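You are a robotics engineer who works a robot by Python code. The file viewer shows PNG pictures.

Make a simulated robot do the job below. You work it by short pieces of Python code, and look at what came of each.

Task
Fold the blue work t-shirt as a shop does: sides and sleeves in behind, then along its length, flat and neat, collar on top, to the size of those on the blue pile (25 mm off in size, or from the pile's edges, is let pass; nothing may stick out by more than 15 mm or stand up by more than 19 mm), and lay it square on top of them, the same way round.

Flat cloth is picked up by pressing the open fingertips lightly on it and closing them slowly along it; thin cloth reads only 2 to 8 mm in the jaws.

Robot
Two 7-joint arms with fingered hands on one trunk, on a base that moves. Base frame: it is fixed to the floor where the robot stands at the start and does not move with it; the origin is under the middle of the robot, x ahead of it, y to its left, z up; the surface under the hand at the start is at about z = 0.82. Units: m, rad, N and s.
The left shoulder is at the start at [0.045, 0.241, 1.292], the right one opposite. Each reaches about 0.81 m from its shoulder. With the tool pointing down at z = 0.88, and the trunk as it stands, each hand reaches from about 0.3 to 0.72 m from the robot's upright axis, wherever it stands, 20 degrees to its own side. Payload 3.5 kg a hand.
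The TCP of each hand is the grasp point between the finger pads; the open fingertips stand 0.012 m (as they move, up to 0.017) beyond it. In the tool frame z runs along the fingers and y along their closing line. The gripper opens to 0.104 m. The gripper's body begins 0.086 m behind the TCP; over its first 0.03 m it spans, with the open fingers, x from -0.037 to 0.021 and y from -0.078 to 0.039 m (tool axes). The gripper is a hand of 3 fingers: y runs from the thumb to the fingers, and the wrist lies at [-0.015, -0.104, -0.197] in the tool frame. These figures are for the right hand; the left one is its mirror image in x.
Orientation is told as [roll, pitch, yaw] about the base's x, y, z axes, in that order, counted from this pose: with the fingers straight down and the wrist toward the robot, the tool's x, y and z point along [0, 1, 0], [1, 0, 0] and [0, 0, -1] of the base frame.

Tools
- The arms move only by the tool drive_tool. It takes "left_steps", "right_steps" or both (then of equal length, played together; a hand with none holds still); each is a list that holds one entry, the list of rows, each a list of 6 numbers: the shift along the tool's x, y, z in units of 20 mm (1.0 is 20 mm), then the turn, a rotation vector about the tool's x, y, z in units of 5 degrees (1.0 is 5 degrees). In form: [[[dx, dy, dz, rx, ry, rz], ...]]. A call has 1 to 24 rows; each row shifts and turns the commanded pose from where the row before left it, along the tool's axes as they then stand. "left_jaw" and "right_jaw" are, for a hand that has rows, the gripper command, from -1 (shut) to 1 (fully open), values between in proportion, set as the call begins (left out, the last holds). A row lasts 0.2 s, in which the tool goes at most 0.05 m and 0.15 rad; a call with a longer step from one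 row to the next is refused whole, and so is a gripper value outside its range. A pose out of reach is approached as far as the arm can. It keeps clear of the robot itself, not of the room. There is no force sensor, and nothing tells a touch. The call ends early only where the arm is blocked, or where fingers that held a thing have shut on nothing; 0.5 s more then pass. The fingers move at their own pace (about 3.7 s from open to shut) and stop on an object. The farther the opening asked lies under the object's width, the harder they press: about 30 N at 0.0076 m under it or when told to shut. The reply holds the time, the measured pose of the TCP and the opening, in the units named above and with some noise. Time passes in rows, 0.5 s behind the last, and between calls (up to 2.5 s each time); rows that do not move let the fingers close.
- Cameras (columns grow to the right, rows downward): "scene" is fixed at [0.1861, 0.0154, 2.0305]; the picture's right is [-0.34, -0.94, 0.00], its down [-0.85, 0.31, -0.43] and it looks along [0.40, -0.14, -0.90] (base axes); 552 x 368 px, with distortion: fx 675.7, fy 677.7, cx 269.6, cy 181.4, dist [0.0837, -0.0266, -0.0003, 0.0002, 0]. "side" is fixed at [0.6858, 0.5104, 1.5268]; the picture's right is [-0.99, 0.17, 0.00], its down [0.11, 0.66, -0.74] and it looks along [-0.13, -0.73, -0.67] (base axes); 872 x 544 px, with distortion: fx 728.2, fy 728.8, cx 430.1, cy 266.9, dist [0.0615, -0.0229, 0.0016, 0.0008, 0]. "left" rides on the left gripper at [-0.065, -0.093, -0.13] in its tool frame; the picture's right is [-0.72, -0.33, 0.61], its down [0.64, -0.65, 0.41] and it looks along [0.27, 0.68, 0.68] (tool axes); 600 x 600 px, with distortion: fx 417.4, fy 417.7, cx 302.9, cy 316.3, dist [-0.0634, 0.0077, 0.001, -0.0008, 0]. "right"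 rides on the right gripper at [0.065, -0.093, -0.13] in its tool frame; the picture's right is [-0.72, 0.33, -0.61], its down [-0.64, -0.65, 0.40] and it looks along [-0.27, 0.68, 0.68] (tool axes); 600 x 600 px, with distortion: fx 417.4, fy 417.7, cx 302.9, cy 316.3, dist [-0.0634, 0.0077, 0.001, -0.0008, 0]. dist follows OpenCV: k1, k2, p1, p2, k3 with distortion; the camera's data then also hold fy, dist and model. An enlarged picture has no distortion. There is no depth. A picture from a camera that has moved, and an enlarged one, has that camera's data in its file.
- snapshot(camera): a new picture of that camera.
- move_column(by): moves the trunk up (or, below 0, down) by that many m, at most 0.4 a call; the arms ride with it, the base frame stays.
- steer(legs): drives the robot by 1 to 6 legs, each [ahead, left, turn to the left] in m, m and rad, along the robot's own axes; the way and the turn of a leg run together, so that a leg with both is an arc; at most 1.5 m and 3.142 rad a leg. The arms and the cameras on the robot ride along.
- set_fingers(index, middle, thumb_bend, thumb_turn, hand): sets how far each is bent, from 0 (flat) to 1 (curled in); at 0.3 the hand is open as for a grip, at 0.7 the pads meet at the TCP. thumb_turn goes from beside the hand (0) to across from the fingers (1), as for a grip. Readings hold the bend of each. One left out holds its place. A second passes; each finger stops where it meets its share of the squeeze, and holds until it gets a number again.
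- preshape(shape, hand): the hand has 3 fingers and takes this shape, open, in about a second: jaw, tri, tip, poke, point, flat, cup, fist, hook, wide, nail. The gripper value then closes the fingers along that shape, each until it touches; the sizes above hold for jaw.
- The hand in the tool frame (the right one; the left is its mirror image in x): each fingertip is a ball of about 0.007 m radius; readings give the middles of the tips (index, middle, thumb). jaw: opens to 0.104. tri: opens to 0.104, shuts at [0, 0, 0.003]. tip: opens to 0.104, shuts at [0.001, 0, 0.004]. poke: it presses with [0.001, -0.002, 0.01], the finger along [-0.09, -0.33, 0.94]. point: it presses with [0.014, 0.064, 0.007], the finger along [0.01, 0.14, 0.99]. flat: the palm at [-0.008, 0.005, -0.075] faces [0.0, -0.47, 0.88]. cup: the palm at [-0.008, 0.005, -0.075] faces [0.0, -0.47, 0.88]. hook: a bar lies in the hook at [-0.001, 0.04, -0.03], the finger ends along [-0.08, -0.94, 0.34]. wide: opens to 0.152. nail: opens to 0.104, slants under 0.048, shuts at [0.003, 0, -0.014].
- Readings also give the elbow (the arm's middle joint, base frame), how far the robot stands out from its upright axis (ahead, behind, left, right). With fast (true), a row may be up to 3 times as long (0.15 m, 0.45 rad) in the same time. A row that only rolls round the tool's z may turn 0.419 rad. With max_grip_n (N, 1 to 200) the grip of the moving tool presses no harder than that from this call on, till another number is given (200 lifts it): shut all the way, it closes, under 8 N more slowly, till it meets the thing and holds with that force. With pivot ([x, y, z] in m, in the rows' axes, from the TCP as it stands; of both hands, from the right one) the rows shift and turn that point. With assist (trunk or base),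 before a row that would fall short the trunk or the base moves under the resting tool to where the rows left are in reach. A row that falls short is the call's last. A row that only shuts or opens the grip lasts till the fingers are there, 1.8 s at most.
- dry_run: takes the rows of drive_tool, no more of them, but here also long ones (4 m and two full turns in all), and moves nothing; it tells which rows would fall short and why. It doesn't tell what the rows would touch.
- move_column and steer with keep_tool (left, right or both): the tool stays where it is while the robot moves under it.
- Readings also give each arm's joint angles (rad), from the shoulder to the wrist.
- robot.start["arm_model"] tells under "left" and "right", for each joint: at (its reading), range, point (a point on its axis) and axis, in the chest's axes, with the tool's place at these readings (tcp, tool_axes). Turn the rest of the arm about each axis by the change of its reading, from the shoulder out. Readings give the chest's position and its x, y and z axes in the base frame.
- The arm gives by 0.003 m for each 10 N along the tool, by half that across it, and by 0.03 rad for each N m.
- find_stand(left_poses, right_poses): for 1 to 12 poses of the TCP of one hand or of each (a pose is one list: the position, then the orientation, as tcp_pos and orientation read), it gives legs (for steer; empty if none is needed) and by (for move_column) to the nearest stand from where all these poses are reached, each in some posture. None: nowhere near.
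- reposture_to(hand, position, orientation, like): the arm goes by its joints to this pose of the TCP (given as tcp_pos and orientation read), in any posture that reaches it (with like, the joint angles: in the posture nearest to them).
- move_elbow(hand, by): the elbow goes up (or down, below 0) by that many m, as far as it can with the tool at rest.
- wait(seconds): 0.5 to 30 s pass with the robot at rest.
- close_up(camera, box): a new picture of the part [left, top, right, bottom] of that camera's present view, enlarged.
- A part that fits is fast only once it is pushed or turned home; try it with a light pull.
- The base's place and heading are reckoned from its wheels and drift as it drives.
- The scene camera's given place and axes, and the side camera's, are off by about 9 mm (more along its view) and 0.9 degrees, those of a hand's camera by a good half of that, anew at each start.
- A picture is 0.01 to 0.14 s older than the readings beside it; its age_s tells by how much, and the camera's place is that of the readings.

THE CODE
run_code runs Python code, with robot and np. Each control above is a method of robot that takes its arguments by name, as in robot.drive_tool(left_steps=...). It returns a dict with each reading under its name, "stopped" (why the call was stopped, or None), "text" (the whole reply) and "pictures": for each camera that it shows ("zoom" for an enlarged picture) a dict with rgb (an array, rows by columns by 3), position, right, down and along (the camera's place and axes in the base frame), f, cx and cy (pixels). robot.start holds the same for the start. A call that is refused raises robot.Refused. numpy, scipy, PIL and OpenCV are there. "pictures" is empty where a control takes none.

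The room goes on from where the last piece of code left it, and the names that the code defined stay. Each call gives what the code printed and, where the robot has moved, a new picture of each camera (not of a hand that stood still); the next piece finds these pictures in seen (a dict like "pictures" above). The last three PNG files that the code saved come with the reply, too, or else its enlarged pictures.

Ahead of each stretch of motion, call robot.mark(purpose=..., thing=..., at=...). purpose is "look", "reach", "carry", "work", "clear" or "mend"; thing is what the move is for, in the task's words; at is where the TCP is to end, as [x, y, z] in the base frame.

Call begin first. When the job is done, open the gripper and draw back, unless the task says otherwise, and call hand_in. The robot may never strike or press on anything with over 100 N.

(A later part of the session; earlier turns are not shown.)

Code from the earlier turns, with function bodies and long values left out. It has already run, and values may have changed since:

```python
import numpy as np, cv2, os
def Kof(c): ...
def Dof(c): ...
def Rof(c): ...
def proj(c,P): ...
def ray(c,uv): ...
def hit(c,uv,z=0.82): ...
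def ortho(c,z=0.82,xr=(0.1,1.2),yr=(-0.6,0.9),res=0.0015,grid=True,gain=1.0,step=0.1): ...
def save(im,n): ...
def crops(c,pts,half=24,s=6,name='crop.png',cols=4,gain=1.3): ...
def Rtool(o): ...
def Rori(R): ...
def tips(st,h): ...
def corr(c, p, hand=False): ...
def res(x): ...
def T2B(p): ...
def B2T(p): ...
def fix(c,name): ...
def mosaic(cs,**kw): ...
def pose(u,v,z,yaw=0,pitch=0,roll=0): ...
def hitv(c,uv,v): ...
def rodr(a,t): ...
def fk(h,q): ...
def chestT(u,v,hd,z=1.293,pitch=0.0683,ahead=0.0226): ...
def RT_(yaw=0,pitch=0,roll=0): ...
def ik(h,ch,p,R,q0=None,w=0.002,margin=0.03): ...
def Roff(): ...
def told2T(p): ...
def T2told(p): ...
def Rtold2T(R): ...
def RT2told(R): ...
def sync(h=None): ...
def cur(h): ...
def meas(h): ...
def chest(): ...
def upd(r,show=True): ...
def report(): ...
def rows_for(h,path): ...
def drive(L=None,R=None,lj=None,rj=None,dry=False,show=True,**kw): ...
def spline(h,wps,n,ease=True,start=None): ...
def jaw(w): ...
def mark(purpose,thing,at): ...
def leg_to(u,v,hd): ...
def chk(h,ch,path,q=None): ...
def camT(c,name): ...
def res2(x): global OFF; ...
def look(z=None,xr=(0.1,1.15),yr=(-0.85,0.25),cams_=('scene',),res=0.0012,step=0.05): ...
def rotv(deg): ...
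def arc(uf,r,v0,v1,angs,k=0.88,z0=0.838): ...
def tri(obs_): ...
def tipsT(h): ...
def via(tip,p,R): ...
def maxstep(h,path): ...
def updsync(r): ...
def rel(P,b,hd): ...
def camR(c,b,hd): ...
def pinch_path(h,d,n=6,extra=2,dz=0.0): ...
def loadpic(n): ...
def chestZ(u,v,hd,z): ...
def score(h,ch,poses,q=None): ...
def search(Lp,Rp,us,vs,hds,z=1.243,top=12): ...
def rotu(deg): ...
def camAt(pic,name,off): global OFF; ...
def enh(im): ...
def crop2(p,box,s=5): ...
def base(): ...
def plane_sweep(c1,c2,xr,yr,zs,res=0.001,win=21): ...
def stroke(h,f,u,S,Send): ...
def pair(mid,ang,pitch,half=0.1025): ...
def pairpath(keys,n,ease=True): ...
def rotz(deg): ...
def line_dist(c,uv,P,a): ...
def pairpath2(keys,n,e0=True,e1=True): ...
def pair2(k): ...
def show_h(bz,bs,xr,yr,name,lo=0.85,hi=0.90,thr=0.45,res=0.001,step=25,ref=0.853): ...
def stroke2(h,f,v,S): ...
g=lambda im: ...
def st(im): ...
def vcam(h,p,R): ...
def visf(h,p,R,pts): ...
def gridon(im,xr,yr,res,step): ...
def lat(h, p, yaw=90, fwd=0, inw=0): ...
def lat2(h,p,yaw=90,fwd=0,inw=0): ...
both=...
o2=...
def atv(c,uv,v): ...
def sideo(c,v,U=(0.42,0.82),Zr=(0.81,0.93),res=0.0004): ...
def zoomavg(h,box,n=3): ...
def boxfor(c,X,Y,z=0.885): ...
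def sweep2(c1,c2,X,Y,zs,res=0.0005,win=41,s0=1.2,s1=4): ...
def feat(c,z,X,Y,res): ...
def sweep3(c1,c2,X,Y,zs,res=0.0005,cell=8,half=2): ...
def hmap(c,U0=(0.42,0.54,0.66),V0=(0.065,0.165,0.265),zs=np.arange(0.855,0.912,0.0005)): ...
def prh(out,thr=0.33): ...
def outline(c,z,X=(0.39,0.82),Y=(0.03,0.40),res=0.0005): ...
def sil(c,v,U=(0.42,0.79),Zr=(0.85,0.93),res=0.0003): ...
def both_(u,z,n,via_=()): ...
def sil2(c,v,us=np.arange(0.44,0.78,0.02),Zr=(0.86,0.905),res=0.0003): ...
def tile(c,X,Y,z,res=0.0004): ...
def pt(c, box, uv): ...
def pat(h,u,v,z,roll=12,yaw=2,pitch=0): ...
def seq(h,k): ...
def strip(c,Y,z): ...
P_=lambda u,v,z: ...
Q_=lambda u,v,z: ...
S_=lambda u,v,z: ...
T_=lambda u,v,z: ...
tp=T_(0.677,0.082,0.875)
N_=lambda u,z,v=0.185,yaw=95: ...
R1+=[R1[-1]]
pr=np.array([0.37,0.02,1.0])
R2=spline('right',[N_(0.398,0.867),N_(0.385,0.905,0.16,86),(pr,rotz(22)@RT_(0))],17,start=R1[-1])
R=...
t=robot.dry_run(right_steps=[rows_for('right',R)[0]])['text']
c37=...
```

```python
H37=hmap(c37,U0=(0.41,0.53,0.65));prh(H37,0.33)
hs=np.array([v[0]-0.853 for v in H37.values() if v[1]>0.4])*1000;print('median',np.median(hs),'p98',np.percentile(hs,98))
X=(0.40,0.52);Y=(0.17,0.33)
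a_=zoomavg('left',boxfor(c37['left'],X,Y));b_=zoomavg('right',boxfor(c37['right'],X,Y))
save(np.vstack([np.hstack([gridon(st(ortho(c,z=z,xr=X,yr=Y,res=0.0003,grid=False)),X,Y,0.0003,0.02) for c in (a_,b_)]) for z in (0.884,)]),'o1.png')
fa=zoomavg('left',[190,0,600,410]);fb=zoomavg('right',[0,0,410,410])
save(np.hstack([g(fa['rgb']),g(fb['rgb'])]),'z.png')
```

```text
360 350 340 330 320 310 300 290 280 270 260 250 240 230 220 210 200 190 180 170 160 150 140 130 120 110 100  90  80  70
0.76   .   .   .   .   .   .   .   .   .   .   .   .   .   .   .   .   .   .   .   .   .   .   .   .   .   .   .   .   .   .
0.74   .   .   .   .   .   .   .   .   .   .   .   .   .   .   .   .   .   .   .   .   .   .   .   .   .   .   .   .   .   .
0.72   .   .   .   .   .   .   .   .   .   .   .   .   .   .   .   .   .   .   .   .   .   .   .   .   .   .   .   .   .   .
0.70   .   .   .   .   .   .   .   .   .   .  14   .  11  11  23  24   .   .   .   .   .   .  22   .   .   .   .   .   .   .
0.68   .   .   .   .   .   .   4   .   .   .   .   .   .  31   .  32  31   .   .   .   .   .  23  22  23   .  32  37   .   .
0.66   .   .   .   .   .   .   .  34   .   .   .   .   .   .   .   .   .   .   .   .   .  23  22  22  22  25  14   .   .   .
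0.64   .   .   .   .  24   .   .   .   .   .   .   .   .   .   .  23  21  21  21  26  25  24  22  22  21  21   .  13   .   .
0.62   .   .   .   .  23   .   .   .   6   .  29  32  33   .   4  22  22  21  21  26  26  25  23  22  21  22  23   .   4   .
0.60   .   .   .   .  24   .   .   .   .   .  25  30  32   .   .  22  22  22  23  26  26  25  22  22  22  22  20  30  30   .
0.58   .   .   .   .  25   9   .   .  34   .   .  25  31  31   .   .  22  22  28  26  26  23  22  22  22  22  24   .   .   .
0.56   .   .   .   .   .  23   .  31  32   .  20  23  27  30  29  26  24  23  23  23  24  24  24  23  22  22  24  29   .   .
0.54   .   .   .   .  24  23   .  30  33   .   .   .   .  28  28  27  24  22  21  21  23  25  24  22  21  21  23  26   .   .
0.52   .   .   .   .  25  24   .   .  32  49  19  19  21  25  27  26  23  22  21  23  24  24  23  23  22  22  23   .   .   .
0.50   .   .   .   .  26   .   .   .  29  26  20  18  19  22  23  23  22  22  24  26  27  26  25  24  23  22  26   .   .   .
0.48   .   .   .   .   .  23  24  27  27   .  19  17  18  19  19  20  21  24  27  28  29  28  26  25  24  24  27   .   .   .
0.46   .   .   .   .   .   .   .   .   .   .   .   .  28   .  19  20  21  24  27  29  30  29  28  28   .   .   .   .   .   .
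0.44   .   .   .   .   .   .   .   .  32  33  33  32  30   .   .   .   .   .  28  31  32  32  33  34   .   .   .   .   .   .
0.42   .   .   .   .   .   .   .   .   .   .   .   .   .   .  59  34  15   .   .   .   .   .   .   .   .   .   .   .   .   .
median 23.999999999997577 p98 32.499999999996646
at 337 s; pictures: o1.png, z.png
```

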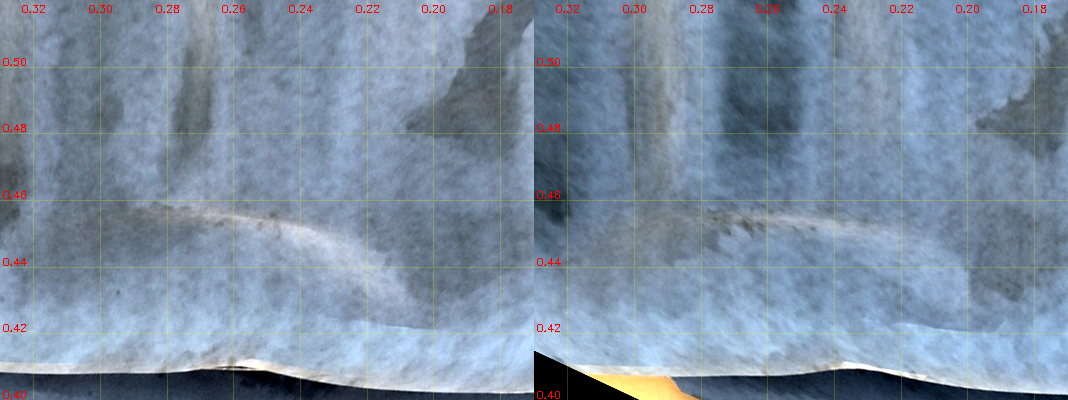

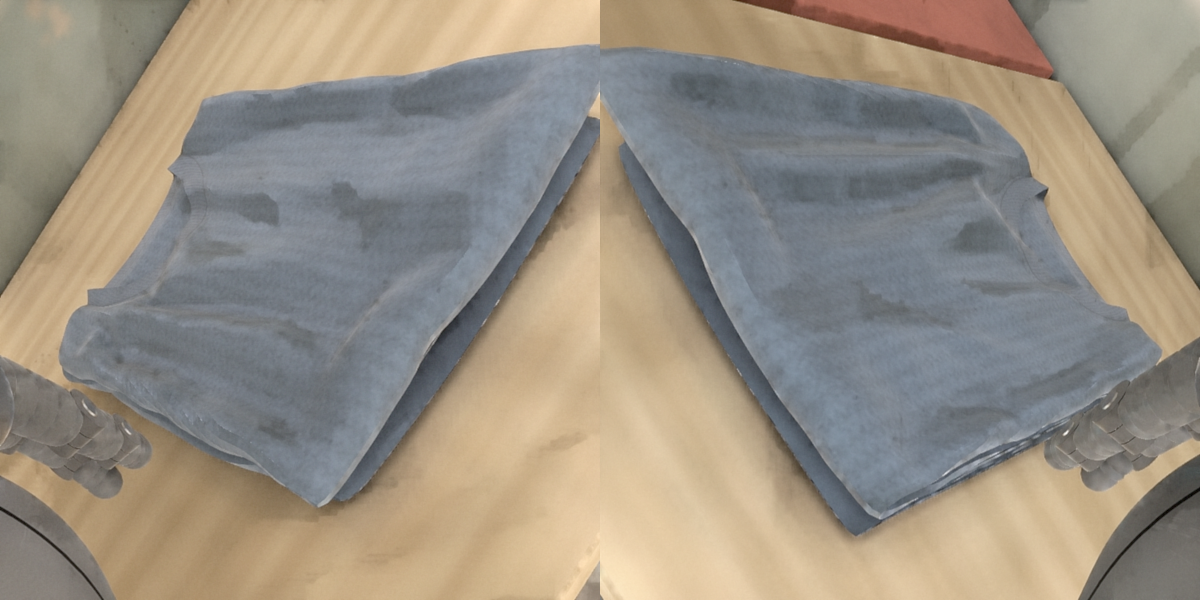

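Request:
hand_in()

```text
Handed in.
```

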